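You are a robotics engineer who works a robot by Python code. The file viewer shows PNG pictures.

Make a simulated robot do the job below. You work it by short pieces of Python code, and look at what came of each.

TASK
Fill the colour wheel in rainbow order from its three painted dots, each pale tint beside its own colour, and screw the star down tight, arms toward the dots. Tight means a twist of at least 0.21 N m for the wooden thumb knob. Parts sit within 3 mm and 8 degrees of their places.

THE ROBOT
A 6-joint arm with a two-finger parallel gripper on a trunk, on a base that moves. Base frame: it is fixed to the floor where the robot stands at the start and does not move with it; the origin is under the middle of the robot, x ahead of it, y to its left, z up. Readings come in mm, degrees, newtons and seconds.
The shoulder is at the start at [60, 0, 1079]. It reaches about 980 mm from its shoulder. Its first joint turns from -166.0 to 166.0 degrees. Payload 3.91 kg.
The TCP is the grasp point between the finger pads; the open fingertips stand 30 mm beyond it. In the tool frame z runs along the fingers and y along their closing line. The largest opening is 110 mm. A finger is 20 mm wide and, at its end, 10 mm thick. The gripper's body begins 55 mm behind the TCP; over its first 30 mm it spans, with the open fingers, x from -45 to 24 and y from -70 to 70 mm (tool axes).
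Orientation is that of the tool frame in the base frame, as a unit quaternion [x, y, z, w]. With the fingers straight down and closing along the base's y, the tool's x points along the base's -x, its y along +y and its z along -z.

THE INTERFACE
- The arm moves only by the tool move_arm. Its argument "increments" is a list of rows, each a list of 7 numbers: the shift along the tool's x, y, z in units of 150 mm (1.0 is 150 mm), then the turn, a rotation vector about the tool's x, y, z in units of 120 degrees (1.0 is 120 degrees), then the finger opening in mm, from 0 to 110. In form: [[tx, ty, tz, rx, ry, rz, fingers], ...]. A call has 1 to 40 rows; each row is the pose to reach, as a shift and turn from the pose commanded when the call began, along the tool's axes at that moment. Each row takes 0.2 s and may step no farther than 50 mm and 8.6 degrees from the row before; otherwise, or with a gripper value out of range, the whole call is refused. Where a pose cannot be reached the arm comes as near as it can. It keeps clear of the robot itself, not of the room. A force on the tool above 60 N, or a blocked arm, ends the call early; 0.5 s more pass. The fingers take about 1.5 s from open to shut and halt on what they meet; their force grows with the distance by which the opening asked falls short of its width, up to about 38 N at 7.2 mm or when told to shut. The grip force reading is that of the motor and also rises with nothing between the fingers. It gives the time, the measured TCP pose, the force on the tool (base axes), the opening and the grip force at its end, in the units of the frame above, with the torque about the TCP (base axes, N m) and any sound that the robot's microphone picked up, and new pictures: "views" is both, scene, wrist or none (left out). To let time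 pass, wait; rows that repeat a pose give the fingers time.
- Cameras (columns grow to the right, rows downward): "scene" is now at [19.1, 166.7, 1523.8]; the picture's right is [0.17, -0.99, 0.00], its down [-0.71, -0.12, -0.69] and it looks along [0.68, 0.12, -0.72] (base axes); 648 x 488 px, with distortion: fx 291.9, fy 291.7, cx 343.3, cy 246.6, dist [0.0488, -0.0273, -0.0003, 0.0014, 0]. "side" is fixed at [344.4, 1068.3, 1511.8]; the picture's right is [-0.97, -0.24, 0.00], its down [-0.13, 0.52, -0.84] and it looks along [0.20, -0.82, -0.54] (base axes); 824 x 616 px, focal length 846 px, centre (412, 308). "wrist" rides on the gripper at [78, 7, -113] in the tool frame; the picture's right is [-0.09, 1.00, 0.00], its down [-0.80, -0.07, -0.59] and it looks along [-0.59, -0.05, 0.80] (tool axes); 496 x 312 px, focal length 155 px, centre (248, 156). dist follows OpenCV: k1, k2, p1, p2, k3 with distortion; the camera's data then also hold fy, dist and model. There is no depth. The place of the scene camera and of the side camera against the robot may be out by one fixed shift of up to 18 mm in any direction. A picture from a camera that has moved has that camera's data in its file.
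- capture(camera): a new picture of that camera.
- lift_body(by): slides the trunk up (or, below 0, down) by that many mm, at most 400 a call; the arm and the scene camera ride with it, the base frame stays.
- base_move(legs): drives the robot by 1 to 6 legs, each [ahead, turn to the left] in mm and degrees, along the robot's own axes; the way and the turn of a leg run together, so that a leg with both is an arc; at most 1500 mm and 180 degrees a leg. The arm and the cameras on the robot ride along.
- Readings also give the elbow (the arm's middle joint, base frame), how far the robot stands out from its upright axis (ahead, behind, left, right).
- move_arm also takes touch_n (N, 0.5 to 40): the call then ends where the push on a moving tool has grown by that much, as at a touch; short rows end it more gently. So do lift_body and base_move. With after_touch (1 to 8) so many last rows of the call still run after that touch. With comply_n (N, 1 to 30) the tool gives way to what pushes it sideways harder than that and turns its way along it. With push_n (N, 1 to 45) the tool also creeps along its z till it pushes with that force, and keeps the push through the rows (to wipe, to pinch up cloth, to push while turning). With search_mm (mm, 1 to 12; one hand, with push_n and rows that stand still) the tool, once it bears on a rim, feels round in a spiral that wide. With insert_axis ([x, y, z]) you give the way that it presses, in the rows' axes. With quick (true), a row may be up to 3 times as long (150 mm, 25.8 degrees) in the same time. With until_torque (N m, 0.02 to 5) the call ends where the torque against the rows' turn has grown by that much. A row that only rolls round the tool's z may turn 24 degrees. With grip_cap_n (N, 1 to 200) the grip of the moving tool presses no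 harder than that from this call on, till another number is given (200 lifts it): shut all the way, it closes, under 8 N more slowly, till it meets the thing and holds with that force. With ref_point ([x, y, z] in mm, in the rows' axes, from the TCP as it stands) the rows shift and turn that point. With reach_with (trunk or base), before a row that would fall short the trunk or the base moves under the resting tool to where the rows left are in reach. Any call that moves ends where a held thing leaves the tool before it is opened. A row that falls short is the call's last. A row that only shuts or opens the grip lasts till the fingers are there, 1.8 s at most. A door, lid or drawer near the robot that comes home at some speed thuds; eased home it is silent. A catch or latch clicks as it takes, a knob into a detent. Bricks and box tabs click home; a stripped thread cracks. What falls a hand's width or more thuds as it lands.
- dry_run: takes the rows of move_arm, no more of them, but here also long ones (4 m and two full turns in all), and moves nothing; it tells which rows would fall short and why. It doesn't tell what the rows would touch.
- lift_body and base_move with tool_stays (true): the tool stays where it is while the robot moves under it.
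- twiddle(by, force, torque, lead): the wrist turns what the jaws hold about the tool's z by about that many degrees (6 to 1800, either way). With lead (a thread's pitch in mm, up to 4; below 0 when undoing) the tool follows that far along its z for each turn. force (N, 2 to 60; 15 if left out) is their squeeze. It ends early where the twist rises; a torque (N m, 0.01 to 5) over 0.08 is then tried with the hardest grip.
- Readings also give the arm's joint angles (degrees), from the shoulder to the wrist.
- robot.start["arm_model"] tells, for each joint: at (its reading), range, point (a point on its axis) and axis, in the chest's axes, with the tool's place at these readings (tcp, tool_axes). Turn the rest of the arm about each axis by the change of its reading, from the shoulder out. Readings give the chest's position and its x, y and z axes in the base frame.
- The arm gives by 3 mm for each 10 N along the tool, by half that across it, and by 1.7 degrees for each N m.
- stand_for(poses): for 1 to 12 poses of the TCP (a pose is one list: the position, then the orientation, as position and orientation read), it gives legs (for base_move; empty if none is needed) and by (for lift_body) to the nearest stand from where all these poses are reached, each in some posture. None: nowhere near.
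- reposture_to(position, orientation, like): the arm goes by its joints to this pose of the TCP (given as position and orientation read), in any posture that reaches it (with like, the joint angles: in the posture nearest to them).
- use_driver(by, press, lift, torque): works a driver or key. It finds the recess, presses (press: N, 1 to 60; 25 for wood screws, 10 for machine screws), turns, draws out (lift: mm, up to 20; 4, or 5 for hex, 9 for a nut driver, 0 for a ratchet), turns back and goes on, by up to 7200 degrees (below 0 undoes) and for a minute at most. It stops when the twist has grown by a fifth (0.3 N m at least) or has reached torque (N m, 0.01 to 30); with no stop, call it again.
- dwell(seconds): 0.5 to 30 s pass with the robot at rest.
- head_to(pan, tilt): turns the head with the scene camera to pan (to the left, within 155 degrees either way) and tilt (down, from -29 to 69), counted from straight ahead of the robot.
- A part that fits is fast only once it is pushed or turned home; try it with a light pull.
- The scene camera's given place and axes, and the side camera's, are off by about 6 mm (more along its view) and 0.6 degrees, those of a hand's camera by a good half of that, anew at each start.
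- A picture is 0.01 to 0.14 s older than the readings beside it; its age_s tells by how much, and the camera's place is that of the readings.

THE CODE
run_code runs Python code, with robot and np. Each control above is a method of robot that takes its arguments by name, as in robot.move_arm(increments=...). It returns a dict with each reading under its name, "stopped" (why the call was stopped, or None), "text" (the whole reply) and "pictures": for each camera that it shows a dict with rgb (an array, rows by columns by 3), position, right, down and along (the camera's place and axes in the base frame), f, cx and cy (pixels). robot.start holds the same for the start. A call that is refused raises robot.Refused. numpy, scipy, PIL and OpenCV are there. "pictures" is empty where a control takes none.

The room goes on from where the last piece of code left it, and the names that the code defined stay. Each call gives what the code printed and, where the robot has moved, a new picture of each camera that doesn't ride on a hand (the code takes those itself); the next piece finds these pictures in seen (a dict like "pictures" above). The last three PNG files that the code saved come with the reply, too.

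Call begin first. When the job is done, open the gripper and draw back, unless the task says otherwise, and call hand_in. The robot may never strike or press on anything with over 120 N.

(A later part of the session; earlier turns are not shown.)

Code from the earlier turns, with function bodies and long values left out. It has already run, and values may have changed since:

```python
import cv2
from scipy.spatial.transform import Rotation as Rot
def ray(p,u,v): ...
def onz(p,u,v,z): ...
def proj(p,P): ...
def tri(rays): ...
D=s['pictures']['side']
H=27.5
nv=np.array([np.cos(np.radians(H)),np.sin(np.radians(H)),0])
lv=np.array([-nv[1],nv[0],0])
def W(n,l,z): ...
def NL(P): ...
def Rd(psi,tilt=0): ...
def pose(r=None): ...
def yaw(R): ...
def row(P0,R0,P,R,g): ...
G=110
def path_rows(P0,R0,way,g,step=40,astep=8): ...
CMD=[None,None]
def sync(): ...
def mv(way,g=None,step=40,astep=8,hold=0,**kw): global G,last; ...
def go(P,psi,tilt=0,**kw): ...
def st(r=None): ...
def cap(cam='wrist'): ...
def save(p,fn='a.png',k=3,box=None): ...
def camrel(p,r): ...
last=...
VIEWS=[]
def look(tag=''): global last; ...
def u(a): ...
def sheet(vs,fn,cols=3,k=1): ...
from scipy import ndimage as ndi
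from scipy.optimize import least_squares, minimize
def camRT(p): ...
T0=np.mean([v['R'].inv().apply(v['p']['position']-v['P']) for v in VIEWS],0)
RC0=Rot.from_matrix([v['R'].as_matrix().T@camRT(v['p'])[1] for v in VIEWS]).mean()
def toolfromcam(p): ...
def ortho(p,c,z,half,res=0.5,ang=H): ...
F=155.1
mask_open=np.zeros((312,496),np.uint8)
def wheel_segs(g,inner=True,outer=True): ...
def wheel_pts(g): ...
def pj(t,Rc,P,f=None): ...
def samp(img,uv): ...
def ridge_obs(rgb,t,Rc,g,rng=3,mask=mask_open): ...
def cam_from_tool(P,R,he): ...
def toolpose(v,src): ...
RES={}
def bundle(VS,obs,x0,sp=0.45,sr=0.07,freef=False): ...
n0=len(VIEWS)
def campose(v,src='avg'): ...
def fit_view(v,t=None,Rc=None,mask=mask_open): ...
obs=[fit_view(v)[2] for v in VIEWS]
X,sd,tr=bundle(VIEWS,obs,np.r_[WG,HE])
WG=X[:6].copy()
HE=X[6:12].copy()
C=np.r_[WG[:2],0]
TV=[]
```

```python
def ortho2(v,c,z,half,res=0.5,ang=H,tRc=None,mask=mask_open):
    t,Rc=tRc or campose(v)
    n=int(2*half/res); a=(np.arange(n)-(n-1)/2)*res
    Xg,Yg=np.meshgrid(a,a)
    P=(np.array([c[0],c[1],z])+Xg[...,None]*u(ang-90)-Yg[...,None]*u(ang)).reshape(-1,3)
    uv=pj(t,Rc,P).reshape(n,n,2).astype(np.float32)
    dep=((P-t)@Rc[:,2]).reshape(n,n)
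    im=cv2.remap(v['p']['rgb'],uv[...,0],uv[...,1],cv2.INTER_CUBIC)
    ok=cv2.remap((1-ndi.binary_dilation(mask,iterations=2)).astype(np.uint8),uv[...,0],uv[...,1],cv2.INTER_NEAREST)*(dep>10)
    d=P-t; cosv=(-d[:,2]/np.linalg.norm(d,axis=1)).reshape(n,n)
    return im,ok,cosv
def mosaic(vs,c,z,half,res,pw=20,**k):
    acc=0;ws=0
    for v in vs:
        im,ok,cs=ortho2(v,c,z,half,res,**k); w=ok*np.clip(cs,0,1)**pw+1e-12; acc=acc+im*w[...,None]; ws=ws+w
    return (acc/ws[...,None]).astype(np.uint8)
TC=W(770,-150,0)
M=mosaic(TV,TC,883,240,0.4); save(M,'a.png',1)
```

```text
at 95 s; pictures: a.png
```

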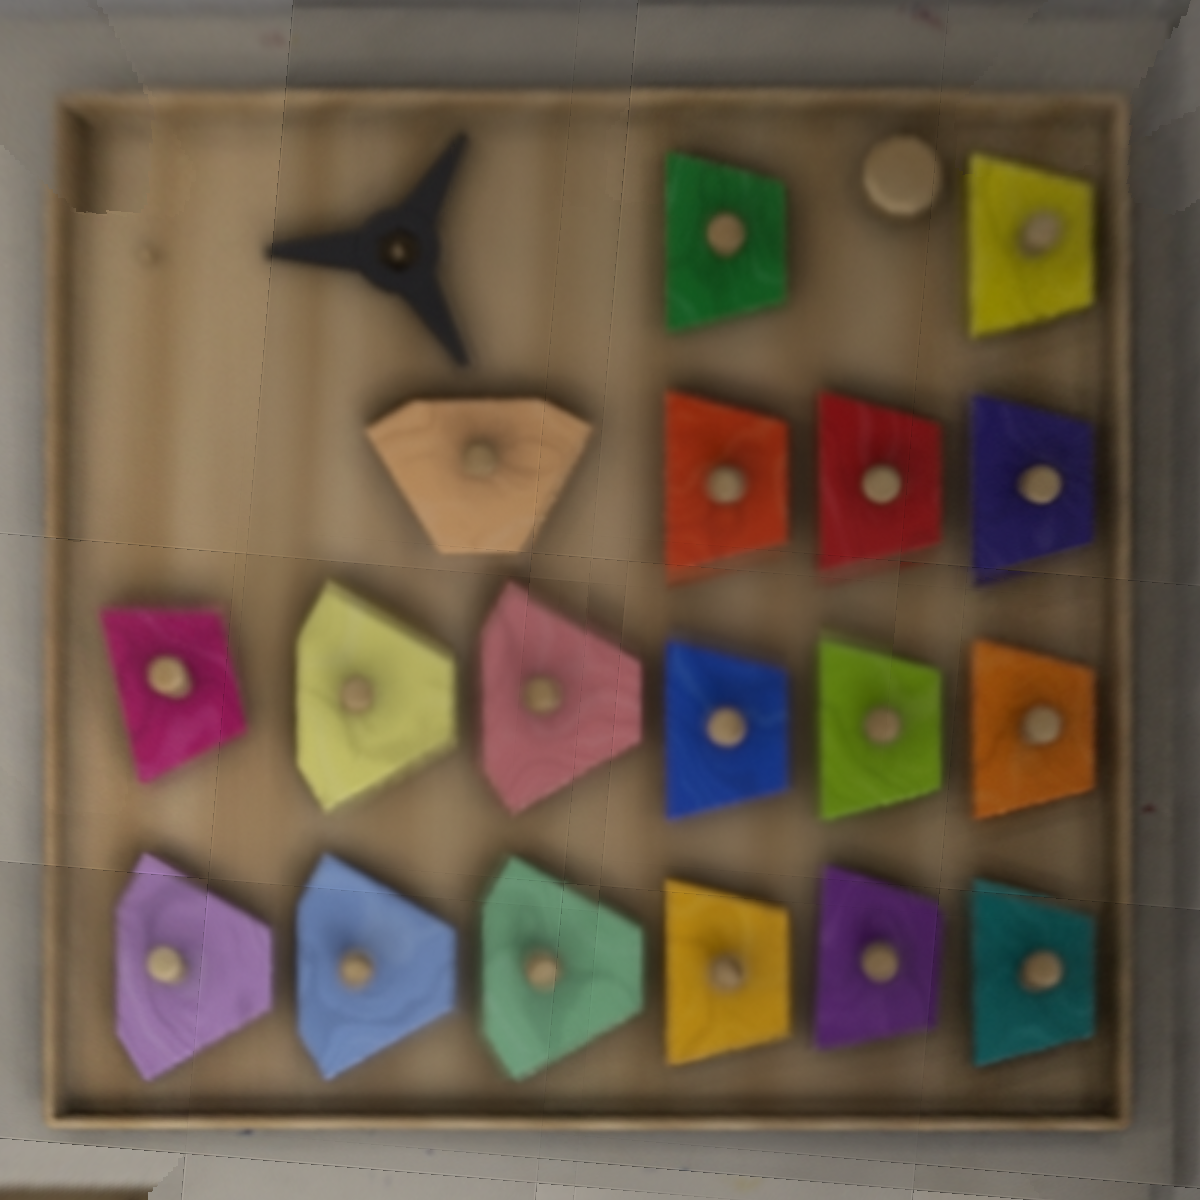

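```python
def m2w(px,py): return TC+(px-599.5)*0.4*u(H-90)-(py-599.5)*0.4*u(H)
HUES=['red','redorange','orange','amber','yellow','lime','green','teal','blue','indigo','violet','magenta']
TINTS={'pink':0,'peach':2,'paleyellow':4,'mint':6,'paleblue':8,'lilac':10}
init={'red':(881,484,90),'redorange':(728,484,90),'orange':(1035,728,90),'amber':(728,972,90),'yellow':(1033,244,90),'lime':(881,726,90),'green':(728,241,90),'teal':(1035,972,90),'blue':(728,728,90),'indigo':(1034,486,90),'violet':(879,961,86),'magenta':(178,684,104),
'pink':(541,698,90),'peach':(480,459,0),'paleyellow':(356,696,90),'mint':(542,969,90),'paleblue':(357,967,90),'lilac':(176,966,90)}
PC={k:np.r_[m2w(a,b)[:2],H+c] for k,(a,b,c) in init.items()}
t15=np.tan(np.radians(15));c15=np.cos(np.radians(15))
# shape params: outer (ri,ro,gap), inner (ri,ro,gap)
SH=np.array([100.5,149.5,2.5,32,95.5,2.5,883,9.])
RO,RI=125.,72.
def poly(name,sh=None):
    sh=SH if sh is None else sh
    if name in HUES:
        ri,ro,g=sh[:3]
        return np.array([[ri,-(ri*t15-g/c15)],[ro,-(ro*t15-g/c15)],[ro,ro*t15-g/c15],[ri,ri*t15-g/c15]])-[RO,0]
    ri,ro,g=sh[3:6]; w=ri*np.tan(np.pi/6)-g/np.cos(np.pi/6)
    k=ro*u(30)[:2]-g*u(120)[:2]
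    return np.array([[ri,-w],[k[0],-k[1]],[ro,-ro*t15],[ro,ro*t15],k,[ri,w]])-[RI,0]
def edge_pts(name,sh=None):
    V=poly(name,sh); V0=poly(name,np.array([100.5,149.5,2.5,32,95.5,2.5])); P=[];N=[]
    for i in range(len(V)):
        a,b=V[i],V[(i+1)%len(V)]; L=np.linalg.norm(V0[(i+1)%len(V)]-V0[i]); d=(b-a)/np.linalg.norm(b-a)
        for s_ in np.arange(5,L-4.9,(L-10)/max(1,round((L-10)/4))):
            P.append(a+(b-a)*s_/L); N.append([d[1],-d[0]])
    return np.array(P),np.array(N)
def place2(P,q,z):
    c,s_=np.cos(np.radians(q[2])),np.sin(np.radians(q[2]))
    return np.c_[q[0]+c*P[:,0]-s_*P[:,1],q[1]+s_*P[:,0]+c*P[:,1],np.zeros(len(P))+z]
def edge_find(rgb,uv,nn,rng):
    tv=np.stack([nn[:,1],-nn[:,0]],1)
    ss=np.arange(-rng-2.5,rng+2.51,0.1); tt=np.arange(-1.5,1.6,1)
    pts=uv[:,None,None,:]+ss[None,:,None,None]*nn[:,None,None,:]+tt[None,None,:,None]*tv[:,None,None,:]
    prof=np.stack([samp(rgb[...,c].astype(float),pts).mean(2) for c in range(3)],-1)
    gr=ndi.gaussian_filter1d(prof,5,axis=1,order=1)*10
    m=np.linalg.norm(gr,axis=2); m[:,np.abs(ss)>rng]=0
    i=m.argmax(1); return ss[i],m.max(1)
def vis(uv,mask,it=3):
    ok=(uv[:,0]>5)&(uv[:,0]<490)&(uv[:,1]>4)&(uv[:,1]<300)
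    return ok&(ndi.map_coordinates(ndi.binary_dilation(mask,iterations=it).astype(float),[uv[:,1],uv[:,0]],order=0,mode='nearest')<.5)
def piece_obs(name,q,z,rgb,t,Rc,rng=2.5,mask=mask_open,facing=0.06,mincos=0.72):
    P2,N2=edge_pts(name); P=place2(P2,q,z); N=place2(N2,[0,0,q[2]],0)
    d=t-P; dist=np.linalg.norm(d,axis=1); d/=dist[:,None]
    ok=((d*N).sum(1)<facing)&(d[:,2]>mincos)&((P-t)@Rc[:,2]>50)
    uv=pj(t,Rc,P); ok&=vis(uv,mask)
    ix=np.where(ok)[0]
    if len(ix)==0: return ix,np.zeros((0,2)),np.zeros((0,2))
    uv=uv[ix]; T=np.c_[-N[ix,1],N[ix,0],0*ix]; tv=pj(t,Rc,P[ix]+T)-uv; tv/=np.linalg.norm(tv,axis=1)[:,None]
    nn=np.stack([-tv[:,1],tv[:,0]],1); nn*=np.sign((nn*(pj(t,Rc,P[ix]+N[ix])-uv)).sum(1))[:,None]
    s_,m=edge_find(rgb,uv,nn,rng); k=(np.abs(s_)<rng-.15)&(m>5)
    return ix[k],(uv+s_[:,None]*nn)[k],nn[k]
names=list(PC)
tpT=[toolpose(v,'avg') for v in TV]; dT=np.zeros((len(TV),6))
from scipy.sparse import lil_matrix
import time
def rob(r_): return np.sign(r_)*np.sqrt(2*(np.sqrt(1+r_**2)-1))
for it in range(3):
    t0=time.time()
    cams=lambda dT:[cam_from_tool(Pt+d[:3],Rt*Rot.from_rotvec(d[3:],degrees=True),HE) for (Pt,Rt),d in zip(tpT,dT)]
    cs=cams(dT); OB=[]
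    for i,v in enumerate(TV):
        for j,nm in enumerate(names):
            ix,o,nn=piece_obs(nm,PC[nm],SH[6],v['p']['rgb'],*cs[i],rng=3 if it==0 else 1.8)
            if len(ix)>2: OB.append((i,j,ix,o,nn))
    def f(x):
        sh=x[:8]; q=x[8:8+54].reshape(18,3); d=x[62:].reshape(-1,6); cs=cams(d)
        E={0:edge_pts('red',sh)[0],1:edge_pts('pink',sh)[0]}
        PP=[place2(E[int(nm not in HUES)],q[j],sh[6]) for j,nm in enumerate(names)]
        out=[rob(((pj(*cs[i],PP[j][ix])-o)*nn).sum(1)/0.4) for i,j,ix,o,nn in OB]
        out.append((d/[.4,.4,.4,.07,.07,.07]).ravel())
        out.append([(sh[0]+sh[1]-2*RO)*10,(98-sh[4]-sh[5])*10,sh[7]-9])
        return np.concatenate(out)
    x=least_squares(f,np.r_[SH,np.ravel([PC[n_] for n_ in names]),dT.ravel()],max_nfev=8)
    SH=x.x[:8]; dT=x.x[62:].reshape(-1,6)
    for j,nm in enumerate(names): PC[nm]=x.x[8+3*j:11+3*j]
    print(SH,x.fun.std(),len(x.fun),time.time()-t0)
for nm in names: print(nm,PC[nm],NL(np.r_[PC[nm][:2],0])[:2],PC[nm][2]-H)
print(dT.std(0))
```

```text
[100.53 149.47   2.63  32.3   95.52   2.45 876.56   9.  ] 0.6573355284692232 3408 31.565394639968872
[100.49 149.51   2.71  32.32  95.5    2.45 876.53   9.  ] 0.5350062084842712 3794 29.813993453979492
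[100.49 149.51   2.71  32.32  95.5    2.45 876.54   9.  ] 0.537653434888772 3800 29.311957836151123
red [846.22 144.41 117.81] [ 817.29 -262.65] 90.31079890511762
redorange [817.4  199.28 117.6 ] [ 817.06 -200.67] 90.10307686505766
orange [788.1   43.33 117.44] [ 719.06 -325.47] 89.93926663849658
amber [643.3  108.49 117.85] [ 620.71 -200.81] 90.34540703064606
yellow [962.05 134.05 117.68] [ 915.24 -325.32] 90.18475773284207
lime [759.19  98.77 117.9 ] [ 719.01 -262.95] 90.39892708568587
green [904.68 244.8  118.1 ] [ 915.5  -200.59] 90.60497720827014
teal [701.24  -2.32 117.59] [ 620.94 -325.85] 90.09438866111421
blue [730.52 154.08 117.97] [ 719.13 -200.64] 90.47069134008326
indigo [875.27  88.84 117.92] [ 817.4  -325.35] 90.4192019454491
violet [675.98  56.04 114.39] [ 625.48 -262.43] 86.89162499004972
magenta [644.43 358.95 130.41] [737.37  20.83] 102.90932008140561
pink [706.63 225.17 117.78] [ 730.76 -126.55] 90.28300894854249
peach [780.31 291.87  28.79] [ 826.91 -101.42] 1.2912847937471952
paleyellow [672.35 291.04 117.61] [730.77 -52.3 ] 90.11301365134906
mint [610.59 175.14 117.72] [ 622.47 -126.59] 90.21930034058498
paleblue [576.31 241.   117.74] [622.47 -52.34] 90.23807028983546
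lilac [542.03 306.73 117.67] [622.42  21.79] 90.17488853256744
[0.4  0.33 0.33 0.05 0.04 0.07]
at 95 s; pictures: none, as the robot has not moved
```

```python
for v,(Pt,Rt),d in zip(TV,tpT,dT): v['tRc']=cam_from_tool(Pt+d[:3],Rt*Rot.from_rotvec(d[3:],degrees=True),HE)
WV=[v for v in VIEWS if v['tag']=='wheel']
for v,(Pt,Rt) in zip(WV,tr): v['tRc']=cam_from_tool(Pt,Rt,HE)
def circ_obs(c,z,rad,rgb,t,Rc,rng=2.5,mask=mask_open,facing=0.05,mincos=.7,n=24):
    A=np.arange(n)*360/n; N=np.array([u(a) for a in A]); P=np.r_[c[:2],z]+rad*N
    d=t-P; d/=np.linalg.norm(d,axis=1)[:,None]
    uv=pj(t,Rc,P); ok=((d*N).sum(1)<facing)&(d[:,2]>mincos)&vis(uv,mask)&((P-t)@Rc[:,2]>50)
    ix=np.where(ok)[0]
    if len(ix)==0: return N[ix],np.zeros((0,2)),np.zeros((0,2))
    uv=uv[ix]; T=np.c_[-N[ix,1],N[ix,0],0*ix]; tv=pj(t,Rc,P[ix]+T*.1)-uv; tv/=np.linalg.norm(tv,axis=1)[:,None]
    nn=np.stack([-tv[:,1],tv[:,0]],1); nn*=np.sign((nn*(pj(t,Rc,P[ix]+N[ix])-uv)).sum(1))[:,None]
    s_,m=edge_find(rgb,uv,nn,rng); k=(np.abs(s_)<rng-.15)&(m>3)
    return N[ix][k],(uv+s_[:,None]*nn)[k],nn[k]
def fit_circ(c,z,rad,vs,**k):
    x=np.r_[c[:2],z,rad]
    for it in range(4):
        ob=[(v['tRc'],circ_obs(x,x[2],x[3],v['p']['rgb'],*v['tRc'],rng=3 if it<2 else 1.8,**k)) for v in vs]
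        f=lambda x:np.concatenate([((pj(*c_,x[:3]+x[3]*N)-o)*nn).sum(1) for c_,(N,o,nn) in ob if len(N)])
        r_=least_squares(f,x,loss='soft_l1',f_scale=.3); x=r_.x
    return x,r_.fun.std(),len(r_.fun)
for nm in names:
    x,sd,n=fit_circ(PC[nm],893,6.2,TV); d=np.r_[x[:2]-PC[nm][:2],0]
    print(nm,'rad/tan off %.2f %.2f'%(d@u(PC[nm][2]),d@u(PC[nm][2]+90)),x[2:],round(sd,2),n)
print('knob',fit_circ(m2w(900,178),880,14.5,TV))
save(D,'a.png',8,(90,255,230,425)); save(D,'b.png',10,(300,555,420,616))
```

```text
red rad/tan off 0.16 0.32 [892.78   6.85] 0.24 106
redorange rad/tan off 0.10 0.39 [893.35   6.42] 0.23 138
orange rad/tan off 0.69 0.17 [892.32   6.5 ] 0.15 53
amber rad/tan off 0.18 0.63 [893.57   5.91] 0.37 77
yellow rad/tan off 1.61 1.73 [898.6    5.62] 0.65 31
lime rad/tan off 0.08 0.60 [892.26   6.26] 0.32 87
green rad/tan off 0.24 0.74 [892.82   6.86] 0.19 81
teal rad/tan off 0.71 0.14 [892.39   6.78] 0.18 40
blue rad/tan off 0.07 0.45 [892.4    6.83] 0.18 131
indigo rad/tan off 0.79 0.33 [893.     6.89] 0.15 63
violet rad/tan off 0.47 0.14 [892.69   6.53] 0.19 57
magenta rad/tan off 0.44 0.07 [893.12   6.34] 0.24 52
pink rad/tan off -0.15 0.58 [892.27   5.89] 0.37 114
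peach rad/tan off -0.63 0.18 [895.08   5.64] 0.62 101
paleyellow rad/tan off -0.01 -0.80 [892.37   6.72] 0.47 94
mint rad/tan off -0.03 0.42 [892.67   5.84] 0.25 72
paleblue rad/tan off -0.15 0.30 [893.49   5.77] 0.27 77
lilac rad/tan off -0.27 0.34 [894.97   5.49] 0.67 39
knob (array([959.74, 193.39, 881.49,  15.46]), np.float64(0.44421884405380624), 38)
at 95 s; pictures: a.png, b.png
```

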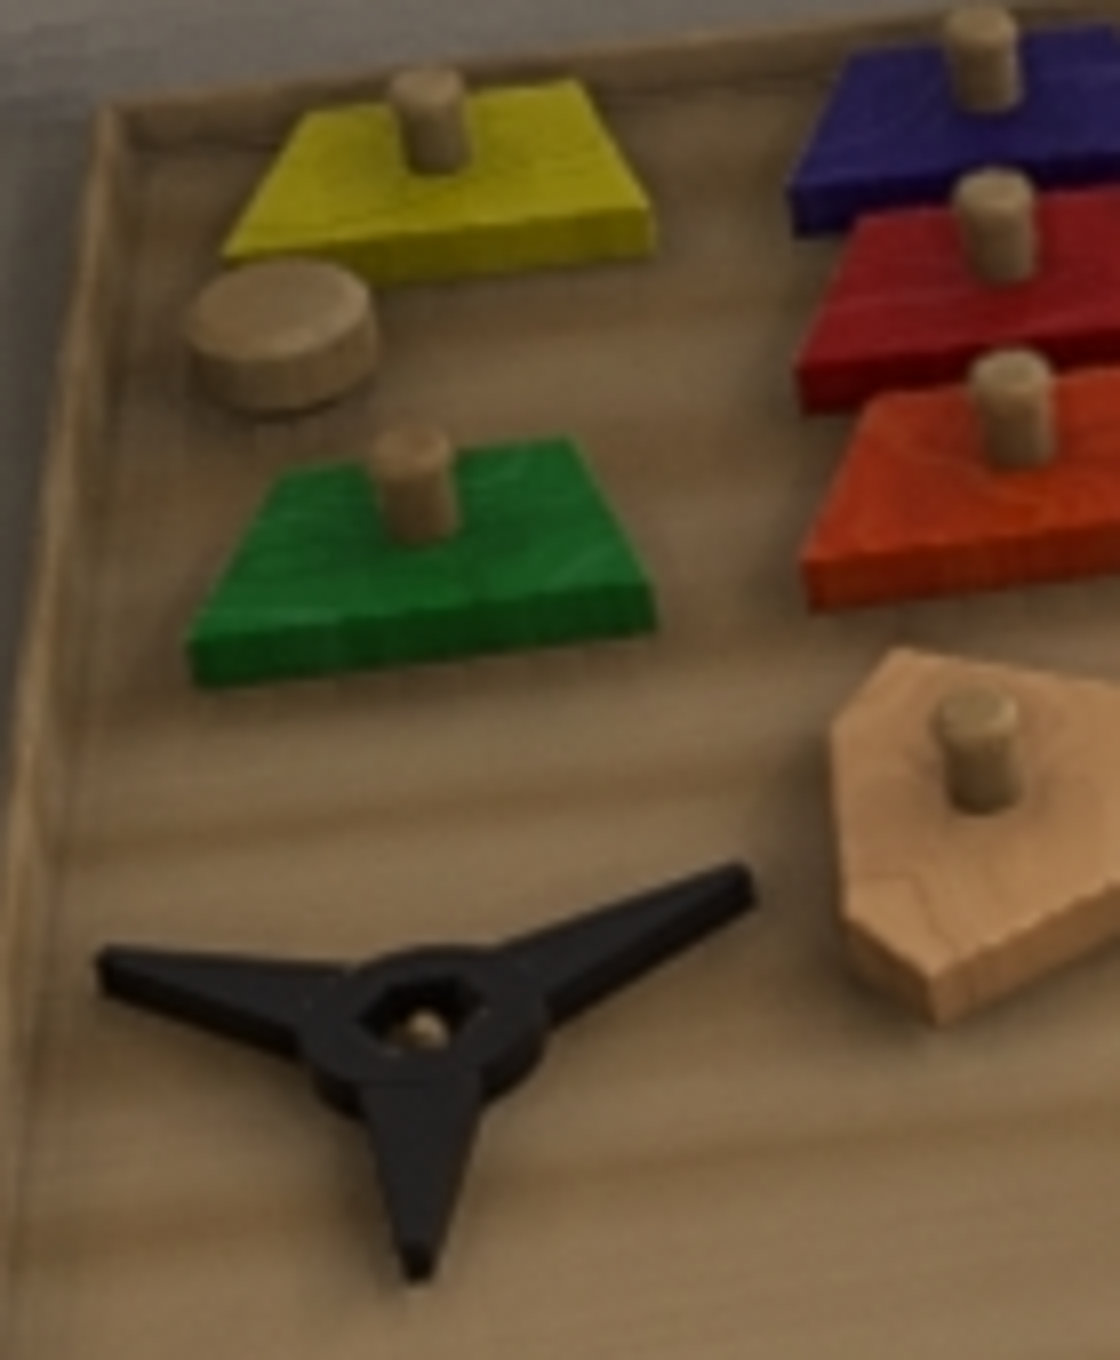

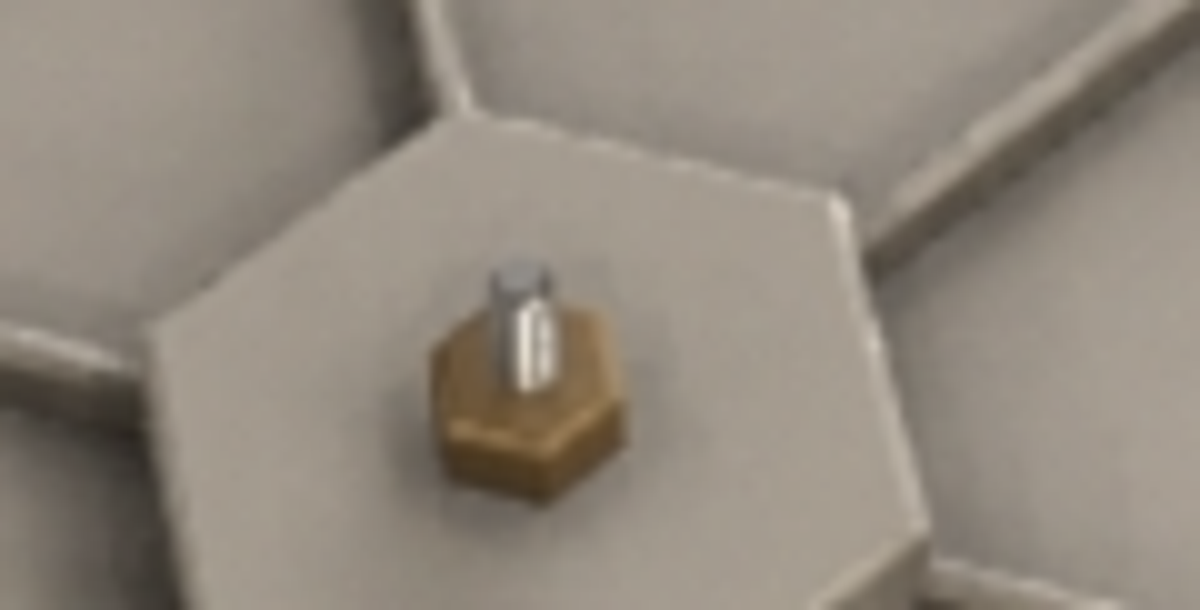

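```python
def est(tag='x'):
    v=look(tag); P,R=toolpose(v,'avg'); v['Pa'],v['Ra']=P,R; return v
def touch_down(dz,f=3,step=1.0,**kw):
    P,R=CMD[0].copy(),CMD[1]
    global last
    rows=path_rows(P,R,[(P-[0,0,dz],R)],G,step)
    last=robot.move_arm(increments=rows,touch_n=f,**kw)
    return last
go(W(830,10,930),H,g=0,hold=6); v=est(); print(v['Pa']-CMD[0]); save(v['p'],'a.png')
go(W(830,10,908),H); v=est(); print(v['Pa']-CMD[0]);P1=v['Pa']
r=touch_down(18); print(r['text'])
v=est(); print(v['Pa'],last['contact_force'])
```

```text
[0.55 0.66 0.04]
[ 0.97  0.67 -0.18]
t: 104.4
position: [730.6, 392.4, 896.2]
orientation: [-0.239, 0.971, 0.0, 0.002]
contact_force: [0.0, 0.0, 1.3]
ft_torque: [-0.01, 0.03, 0.03]
grip_width: 0.1
gripper_force: 28.1
joint angles: [-1.0, 46.4, 0.0, 97.2, -0.2, 36.3, 1.1]
elbow: [511.9, 272.8, 1376.5]
joints allow a turn about the tool's z of: [170.0, -170.0]
trunk travel left (down, up): [-553.0, 57.0]
robot x, y, heading: [180.7, 94.6, 27.8]
stands out: [674.0, 260.0, 263.0, 263.0]
chest position: [180.4, 93.0, 1126.1]
chest axes: [[0.886, 0.4636, -0.0001], [-0.4636, 0.886, 0.0], [0.0001, 0.0001, 1.0]]
head pan, tilt: [0.0, 55.1]
stopped in row 15: the force on the tool changed by as much as was asked; the commanded pose now lies on the row's line, as far along as the tool got
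[730.87 392.82 895.81] [-0.3, 0.2, 0.1]
at 105 s; pictures: scene, side, a.png
```

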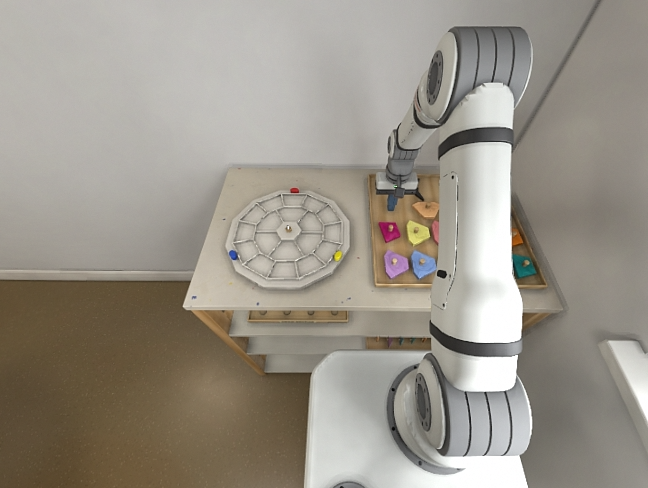

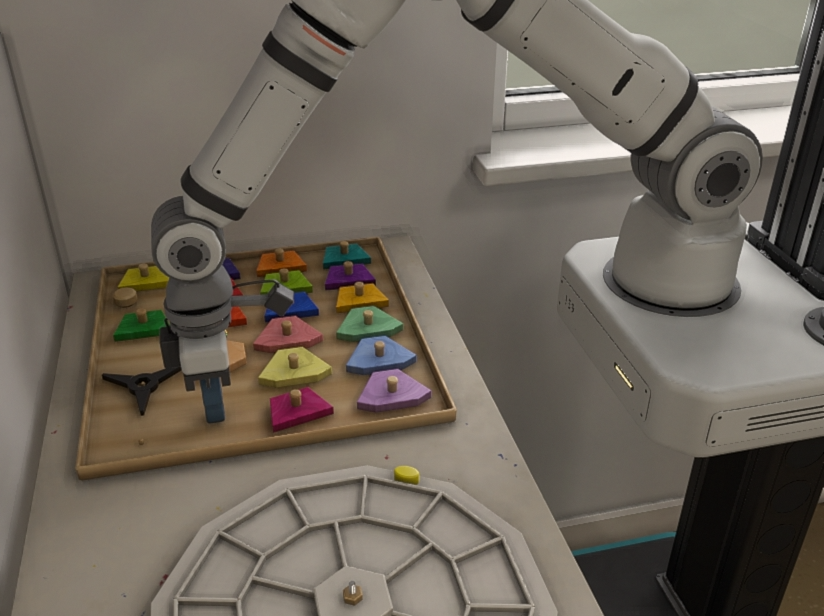

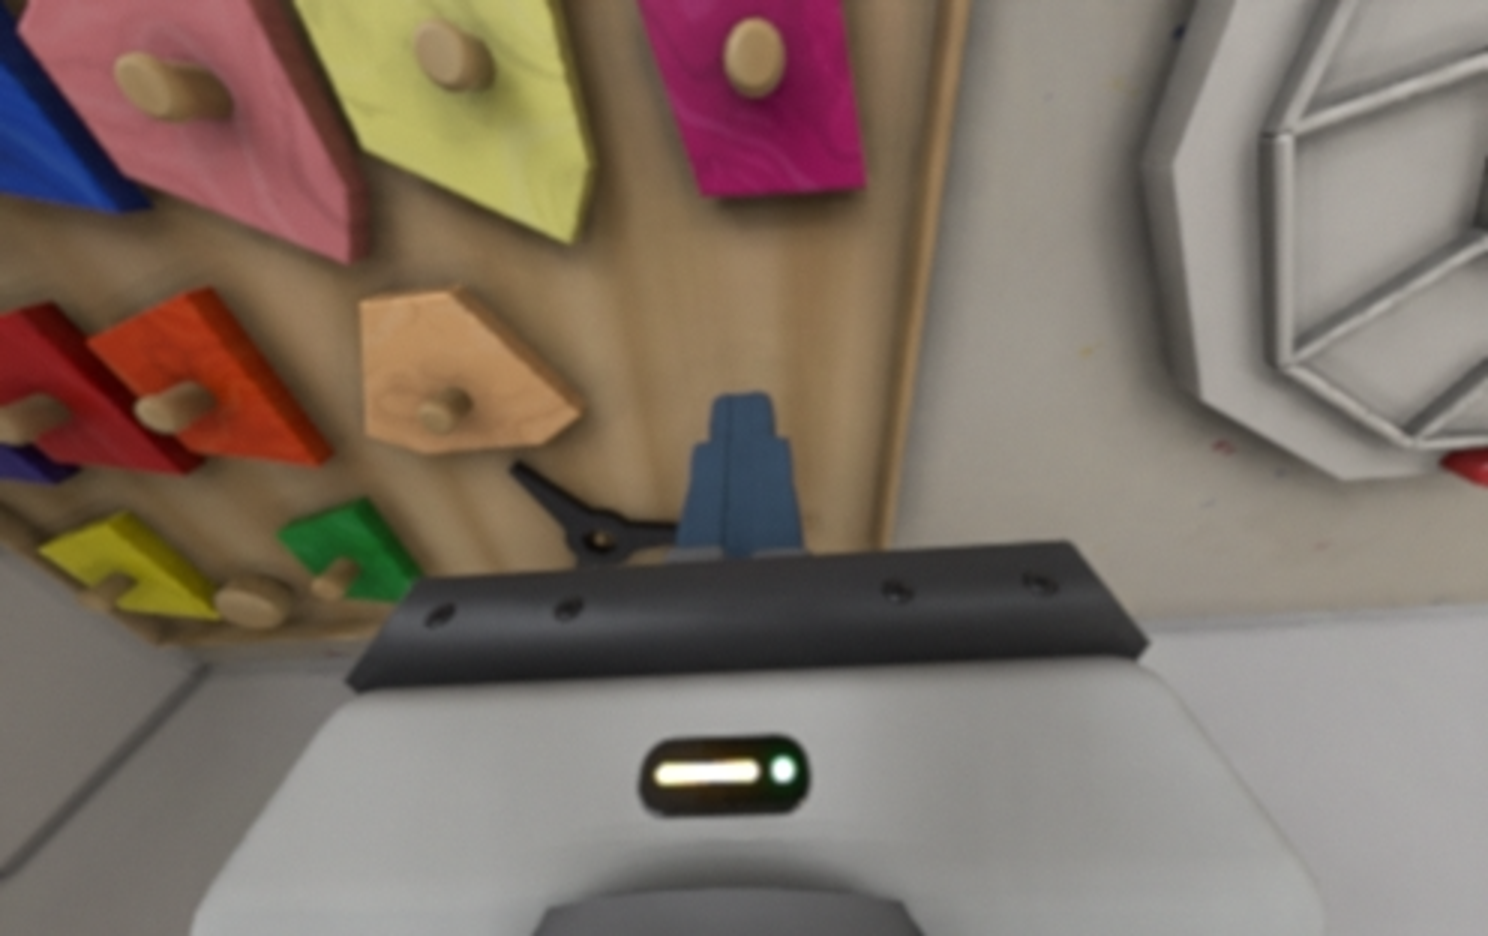

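```python
CMD[0][2]=v['Pa'][2]
def up(dz,**kw): return mv([(CMD[0]+[0,0,dz],CMD[1])],**kw)
def probe(dz,f=3,step=1.0):
    z0=CMD[0][2]; r=touch_down(dz,f,step); v=est()
    if r['stopped']: CMD[0][2]=v['Pa'][2]
    else: CMD[0][2]=z0-dz
    print('probe',bool(r['stopped']),v['Pa'],'xy err',(v['Pa']-CMD[0])[:2],r['contact_force'],last['contact_force']); return r,v
up(70)
for P,z0,dz in [(C+125*u(H-90),918,18),(C+125*u(H+90),918,18),(C+22*u(H+180),925,18)]:
    go(P+[0,0,970],H+(90 if dz==18 and z0==925 else 0)); go(P+[0,0,z0],yaw(CMD[1])); probe(dz); up(970-CMD[0][2])
```

```text
probe True [553.26 503.61 908.15] xy err [-0.27  1.92] [-0.2, -0.1, 1.1] [0.4, 0.5, 0.9]
probe True [438.02 722.68 908.19] xy err [-0.07 -0.76] [0.0, -1.0, 1.2] [-0.9, 1.4, 1.0]
probe True [475.64 603.3  921.09] xy err [-0.66  0.9 ] [-0.4, -0.6, 0.9] [-0.7, 0.5, 0.8]
at 127 s; pictures: scene, side
```

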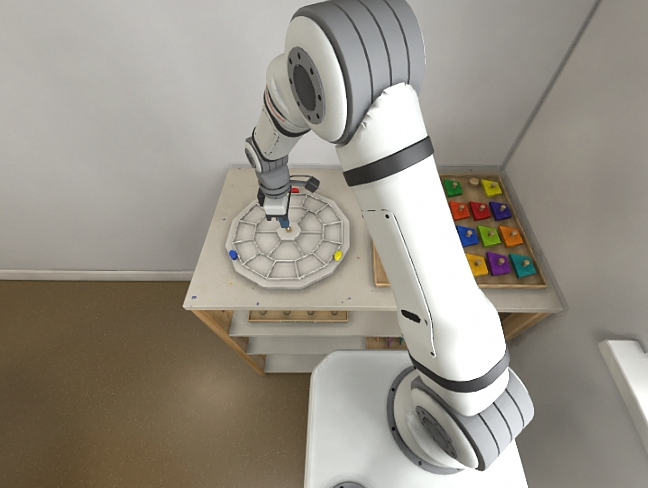

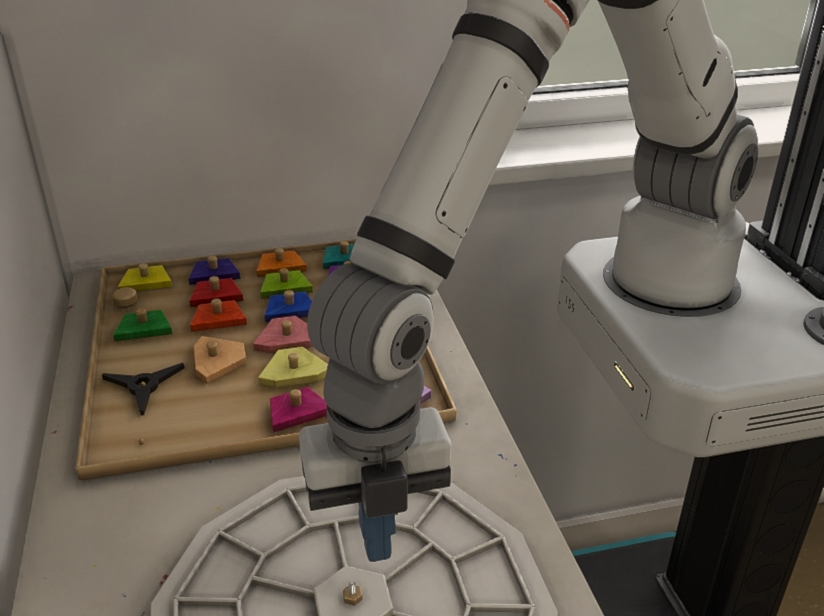

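```python
ZT_TRAY=876.5; TH=10.; ZT_WHEEL=ZT_TRAY+12.3
PZ={n_:ZT_TRAY for n_ in names}; placed=[]
def slot(nm):
    k=HUES.index(nm) if nm in HUES else TINTS[nm]
    A=WG[3]-30*k; return np.r_[(C+(RO if nm in HUES else RI)*u(A))[:2],A]
TCAM=T0+HE[:3]; RCAM=(RC0*Rot.from_rotvec(HE[3:6],degrees=True)).as_matrix()
def hull_fill(m,uv):
    cv2.fillConvexPoly(m,cv2.convexHull(np.round(np.clip(uv,-2000,2000)).astype(np.int32)),1)
def robot_mask(g):
    m=np.zeros((312,496),np.uint8)
    cv2.fillPoly(m,[np.array([[60,312],[112,228],[136,190],[360,178],[386,214],[446,312]])],1)
    for sg in (1,-1):
        for (y1,z0,z1) in ((11,-55,30.5),(15,-55,9)):
            B=np.array([[x,sg*y,z] for x in (-10.5,10.5) for y in (g/2-.5,g/2+y1) for z in (z0,z1)])
            hull_fill(m,pj(TCAM,RCAM,B))
    return m
def prism_mask(m,nm,q,zt,t,Rc,body=True,peg=True):
    V=poly(nm); B=np.r_[place2(V,q,zt),place2(V,q,zt-TH)]
    if body and ((B-t)@Rc[:,2]).min()>15: hull_fill(m,pj(t,Rc,B))
    cir=np.array([6.6*u(a)[:2] for a in range(0,360,30)]); B=np.r_[place2(cir,q,zt),place2(cir,q,zt+16.5)]
    if peg and ((B-t)@Rc[:,2]).min()>15: hull_fill(m,pj(t,Rc,B))
def sil_obs(nm,q,zt,rgb,t,Rc,mask,rng,bottom=True,mincos=.6):
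    P2,N2=edge_pts(nm); P=place2(P2,q,zt); N=place2(N2,[0,0,q[2]],0)
    d=t-P; d/=np.linalg.norm(d,axis=1)[:,None]; fc=(d*N).sum(1)
    dz=np.where(fc>0,-TH,0.); P[:,2]+=dz
    uv=pj(t,Rc,P); ok=vis(uv,mask,3)&(d[:,2]>mincos)&((P-t)@Rc[:,2]>50)
    if not bottom: ok&=fc<0.04
    ix=np.where(ok)[0]
    if len(ix)==0: return np.zeros((0,2)),np.zeros(0),np.zeros((0,2)),np.zeros((0,2))
    uv=uv[ix]; T=np.c_[-N[ix,1],N[ix,0],0*ix]; tv=pj(t,Rc,P[ix]+T)-uv; tv/=np.linalg.norm(tv,axis=1)[:,None]
    nn=np.stack([-tv[:,1],tv[:,0]],1); nn*=np.sign((nn*(pj(t,Rc,P[ix]+N[ix])-uv)).sum(1))[:,None]
    s_,m=edge_find(rgb,uv,nn,rng); k=(np.abs(s_)<rng-.15)&(m>4)
    return P2[ix][k],dz[ix][k],(uv+s_[:,None]*nn)[k],nn[k]
DBG={}
def fit_piece(nm,q,zt,rgb,t,Rc,mask,bottom=True,fitz=False,rngs=(3,2,1.6),sq=(3,3,3)):
    q0=np.array(q,float); x=np.r_[q0,zt]
    for rng in rngs:
        P2,dz,o,nn=sil_obs(nm,x[:3],x[3],rgb,t,Rc,mask,rng,bottom)
        f=lambda x:np.r_[rob(((pj(t,Rc,place2(P2,x[:3],x[3]+dz))-o)*nn).sum(1)/.3),(x[:3]-q0)/sq,(x[3]-zt)/(3 if fitz else .01)]
        r_=least_squares(f,x); x=r_.x
    DBG['o']=o; res=((pj(t,Rc,place2(P2,x[:3],x[3]+dz))-o)*nn).sum(1)
    return x,np.sqrt(np.diag(np.linalg.inv(r_.jac.T@r_.jac))),len(o),res.std() if len(o) else 9
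def draw(rgb,t,Rc,items,pts=None,k=4,box=(130,30,370,200)):
    im=cv2.resize(rgb,None,fx=k,fy=k,interpolation=cv2.INTER_CUBIC)
    for nm,q,z,col in items:
        uv=(pj(t,Rc,place2(poly(nm),q,z))+.5)*k-.5
        cv2.polylines(im,[np.round(uv*8).astype(np.int32)],True,col,1,cv2.LINE_AA,3)
    if pts is not None:
        for p_ in (pts+.5)*k: cv2.circle(im,(int(p_[0]),int(p_[1])),2,(0,255,255),-1)
    return im[box[1]*k:box[3]*k,box[0]*k:box[2]*k]
def wrap(a): return (a+180)%360-180
def goto_yaw(P,psi,via=None,**kw):
    "move with explicit unwrapped yaw (psi relative continuity kept in PSI)"
    global PSI
    P0=CMD[0].copy(); P=np.array(P,float); d=psi-PSI
    n=int(max(1,np.ceil(abs(d)/8.3),np.ceil(np.linalg.norm(P-P0)/42)))
    way=[(P0+(P-P0)*i/n,Rd(PSI+d*i/n)) for i in range(1,n+1)]
    for i in range(0,n,38):
        r=mv(way[i:i+38],step=45,astep=8.5,**kw)
        if r['stopped']: raise RuntimeError(r['text'])
    PSI=psi
    if 'short' in r['text']: print(r['text'])
    return r
PSI=H+90
nm='red'; q=PC[nm]
goto_yaw([*q[:2],970],q[2]-180,g=34); goto_yaw([*q[:2],935],PSI); v=est(); st()
t,Rc=campose(v); m=robot_mask(last['grip_width']); prism_mask(m,nm,q,PZ[nm],t,Rc,body=False)
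for b,fz in((True,False),(False,False),(True,True)):
    x,sd,n,rs=fit_piece(nm,q,PZ[nm],v['p']['rgb'],t,Rc,m,b,fz); print(x-np.r_[q,PZ[nm]],sd,n,rs)
im=v['p']['rgb'].copy(); im[(m>0)&~ndi.binary_erosion(m)]=(255,255,255)
save(draw(im,t,Rc,[(nm,x[:3],x[3],(0,255,0))],DBG['o'],k=6),'a.png',1)
```

```text
t 134.6 P [848.3 145.4 932.9] yaw -61.91 z [ -0.04   0.16 -57.3 ] err [ 2.08  0.99 -2.1 ] F [-0.5, 0.1, -0.2] T [-0.01, -0.02, 0.0] w 34.0 gf 0.1 J [25.4, 47.7, 0.0, 86.4, 0.3, 46.0, 63.9]
[ 0.99 -1.04 -0.3  -0.  ] [0.19 0.15 0.3  0.01] 25 0.23337329794330877
[ 1.26 -0.16  1.06 -0.  ] [0.31 0.25 0.89 0.01] 18 0.32056743077461636
[ 1.57 -4.11 -2.68 -4.95] [0.18 0.27 0.29 0.54] 26 0.30216974511617717
at 135 s; pictures: scene, side, a.png
```

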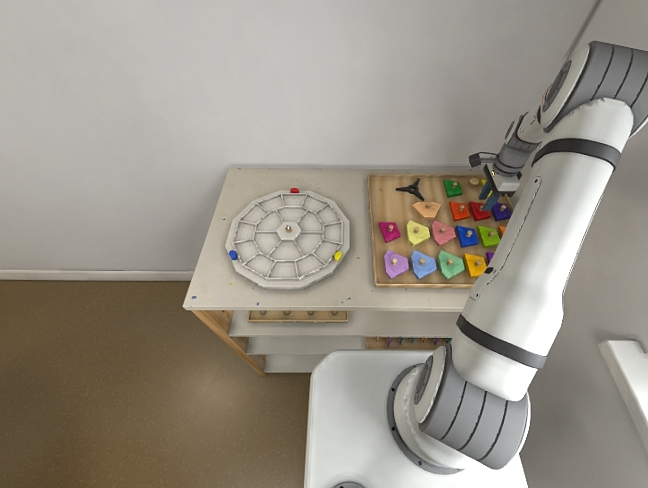

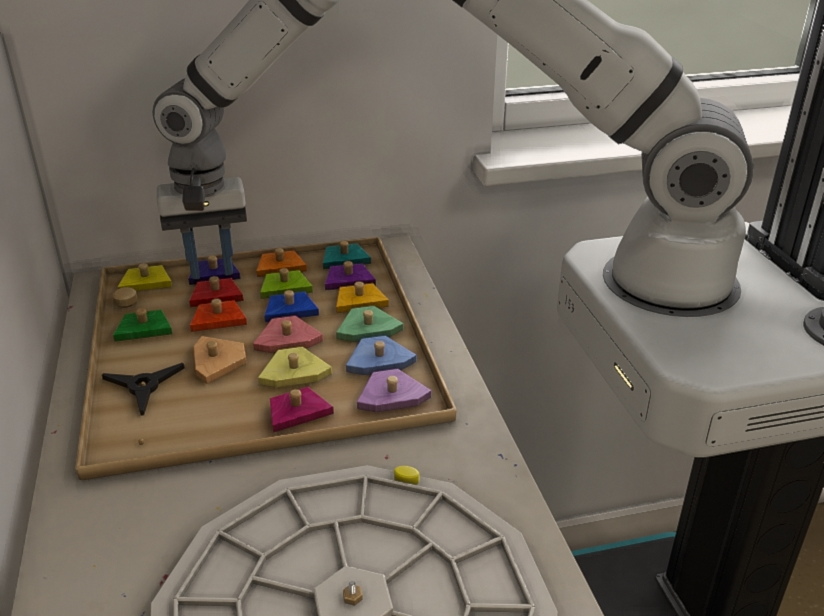

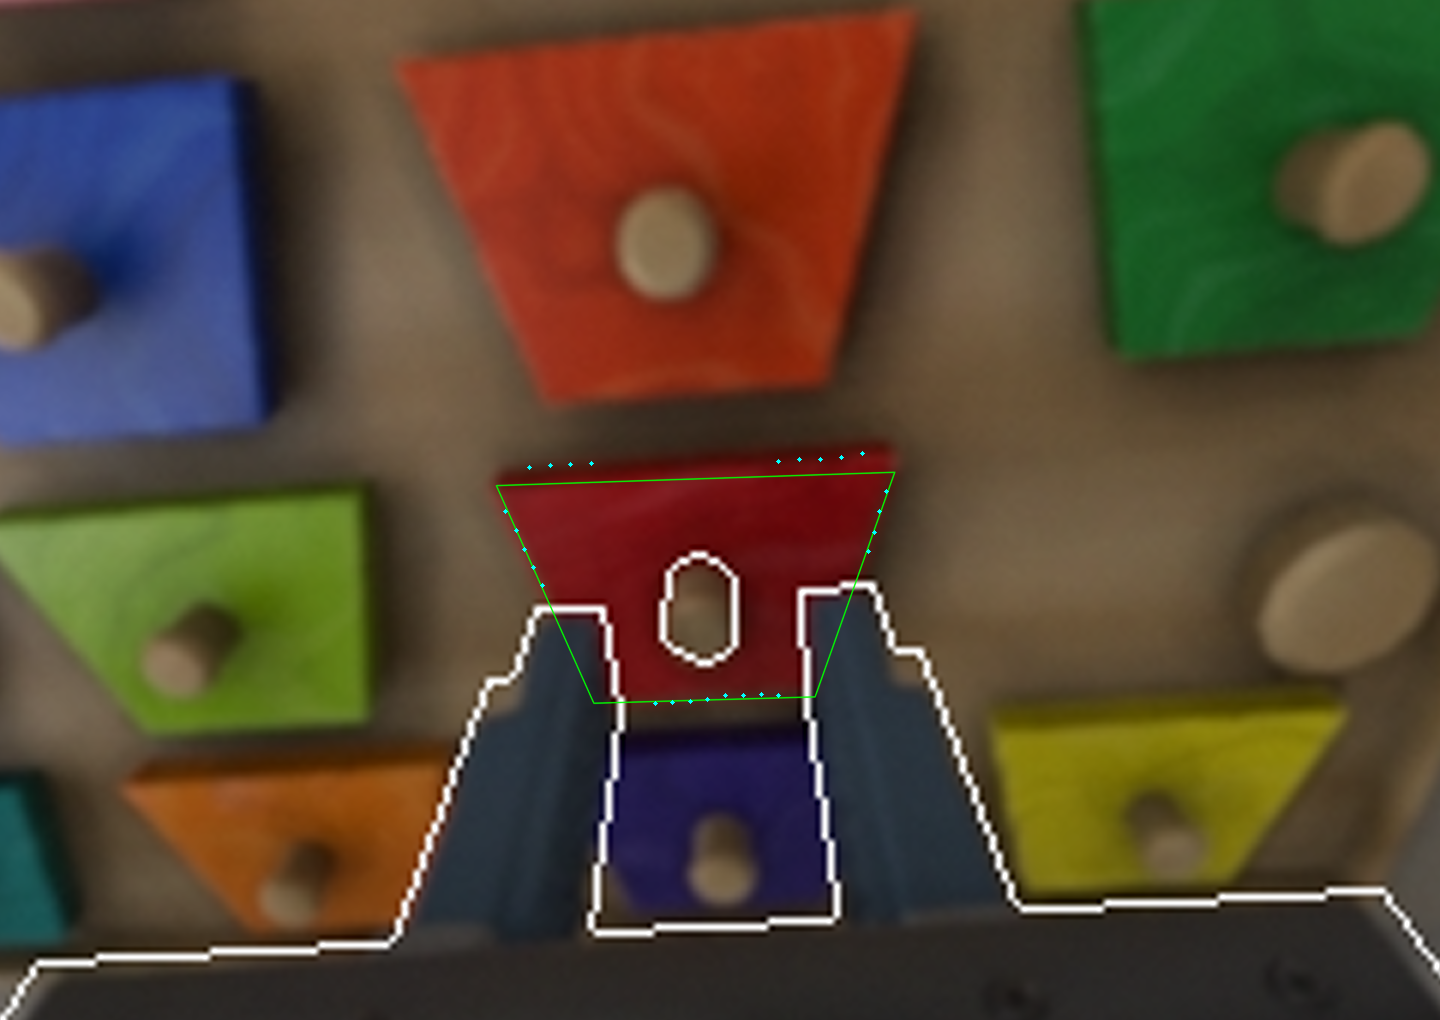

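```python
HELD=None  # (name, q_in_hand (dx,dy along psi frame, dang), dz of piece top below TCP)
def held_q(P,R,h=None):
    nm,hq,dz=h or HELD; psi=yaw(R)
    c=P+R.apply([-hq[0],hq[1],dz])
    return np.r_[c[:2],psi+hq[2]],c[2]
def scene_obs(v,P,R,rng,skip=(),ribs=True):
    rgb=v['p']['rgb']; t,Rc=cam_from_tool(P,R,HE); base=robot_mask(v['g'])
    held=v.get('held')
    if held: q,z=held_q(P,R,held); prism_mask(base,held[0],q,z,t,Rc); skip=tuple(skip)+(held[0],)
    near=[n_ for n_ in names if (not held or n_!=held[0]) and np.linalg.norm(PC[n_][:2]-t[:2])<260]
    bm={}
    for n_ in near:
        prism_mask(base,n_,PC[n_],PZ[n_],t,Rc,body=False)
        bm[n_]=np.zeros_like(base); prism_mask(bm[n_],n_,PC[n_],PZ[n_],t,Rc,peg=False)
    Ps=[];os_=[];ns=[];ws=[]
    for n_ in near:
        if n_ in skip: continue
        P2,dz,o,nn=sil_obs(n_,PC[n_],PZ[n_],rgb,t,Rc,base,rng,bottom=False,mincos=.68)
        if len(o): Ps.append(place2(P2,PC[n_],PZ[n_]));os_.append(o);ns.append(nn);ws.append(np.full(len(o),.7 if n_ in placed else .45))
    nr=0
    if ribs and np.linalg.norm(C[:2]-t[:2])<330:
        m=base.copy()
        for n_ in near: m|=bm[n_]
        # hub
        hull_fill(m,pj(t,Rc,np.array([C+37*u(H+30+60*k)+[0,0,z] for k in range(6) for z in (878,891)])))
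        ix,o,nn=ridge_obs(rgb,t,Rc,WG,rng,m); Ps.append(wheel_pts(WG)[0][ix]);os_.append(o);ns.append(nn);ws.append(np.full(len(o),.45)); nr=len(ix)
    return np.concatenate(Ps),np.concatenate(os_),np.concatenate(ns),np.concatenate(ws),nr
def locate(v,skip=(),ribs=True,verbose=True):
    P0,R0=toolpose(v,'avg'); x=np.zeros(6)
    tp=lambda x:(P0+x[:3],R0*Rot.from_rotvec(x[3:],degrees=True))
    for rng in (2.6,1.7):
        Ps,o,nn,w,nr=scene_obs(v,*tp(x),rng,skip,ribs)
        f=lambda x:np.r_[rob(((pj(*cam_from_tool(*tp(x),HE),Ps)-o)*nn).sum(1)/w),x/[.4,.4,.4,.06,.06,.06]]
        r_=least_squares(f,x); x=r_.x
    res=((pj(*cam_from_tool(*tp(x),HE),Ps)-o)*nn).sum(1)
    v['Pl'],v['Rl']=tp(x); v['tRc']=cam_from_tool(*tp(x),HE); DBG['o']=o
    if verbose: print('  loc d',x,'n',len(o),'ribs',nr,'res %.2f'%res.std(),'vs cmd',v['Pl']-v['cmdP'])
    return tp(x)
def see(tag='x',**k):
    v=est(tag); v['held']=HELD; locate(v,**k); return v
v['held']=None; P,R=locate(v)
save(draw(v['p']['rgb'],*v['tRc'],[(n_,PC[n_],PZ[n_],(0,255,0)) for n_ in names if np.linalg.norm(PC[n_][:2]-P[:2])<170],DBG['o'],k=4,box=(50,0,446,200)),'a.png',1)
```

```text
loc d [-0.72  0.57  0.08 -0.01  0.02 -0.02] n 177 ribs 0 res 0.30 vs cmd [ 0.47  1.39 -2.02]
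at 135 s; pictures: a.png
```

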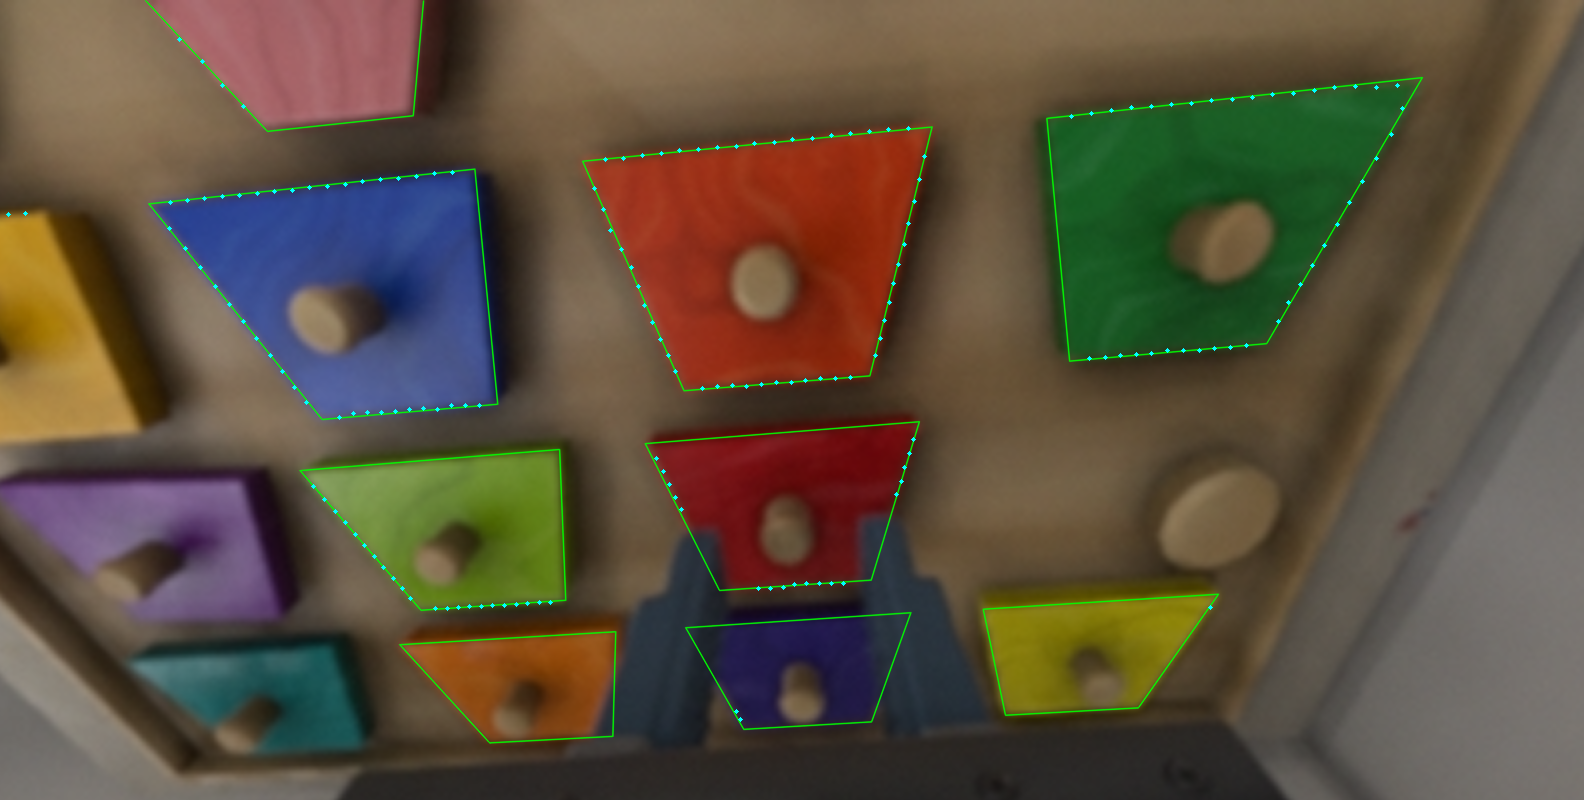

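```python
def nudge(dP,dpsi=0,**kw):
    global PSI
    PSI+=dpsi
    return mv([(CMD[0]+dP,Rd(PSI))],**kw)
ZG=909.5
def align(Pt,psi,tol=0.45,nmax=3,ztol=1.0,**k):
    for i in range(nmax+1):
        v=see(**k); e=np.array(Pt)-v['Pl']; ea=wrap(psi-yaw(v['Rl']))
        print('  align err',e,'%.2f'%ea)
        if (np.linalg.norm(e[:2])<tol and abs(e[2])<ztol and abs(ea)<.35) or i==nmax: return v
        nudge(e,ea)
e=np.r_[q[:2],935]-v['Pl']
mv([(CMD[0]+e,CMD[1]),(CMD[0]+e+[0,0,ZG-935],CMD[1])],step=9,touch_n=6); st()
v=align([*q[:2],ZG],q[2]-180)
save(v['p'],'a.png',5,(130,30,370,200))
```

```text
t 136.2 P [847.4 143.5 910.7] yaw -61.91 z [ -0.14   0.22 -57.3 ] err [ 1.65  0.48 -0.82] F [-0.4, 0.0, 0.1] T [-0.02, 0.0, -0.01] w 34.0 gf 0.1 J [25.6, 49.9, 0.0, 86.3, 0.3, 43.9, 63.7]
  loc d [ 0.06  0.4  -0.71 -0.02  0.   -0.01] n 156 ribs 0 res 0.34 vs cmd [ 1.12  1.26 -1.23]
  align err [-0.65  0.12 -0.79] -0.30
  loc d [-0.21  0.84 -0.4  -0.04  0.02  0.01] n 152 ribs 0 res 0.31 vs cmd [ 2.01  1.19 -0.82]
  align err [-0.89  0.07 -0.41] 0.21
  loc d [ 0.26  0.41 -0.43 -0.04  0.02 -0.02] n 158 ribs 0 res 0.33 vs cmd [0.84 1.14 0.35]
  align err [ 1.17  0.05 -1.17] 0.21
  loc d [0.22 0.22 0.5  0.02 0.01 0.03] n 153 ribs 0 res 0.33 vs cmd [ 0.44  1.32 -0.87]
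  align err [ 0.41 -0.18  1.22] -0.31
at 140 s; pictures: scene, side, a.png
```

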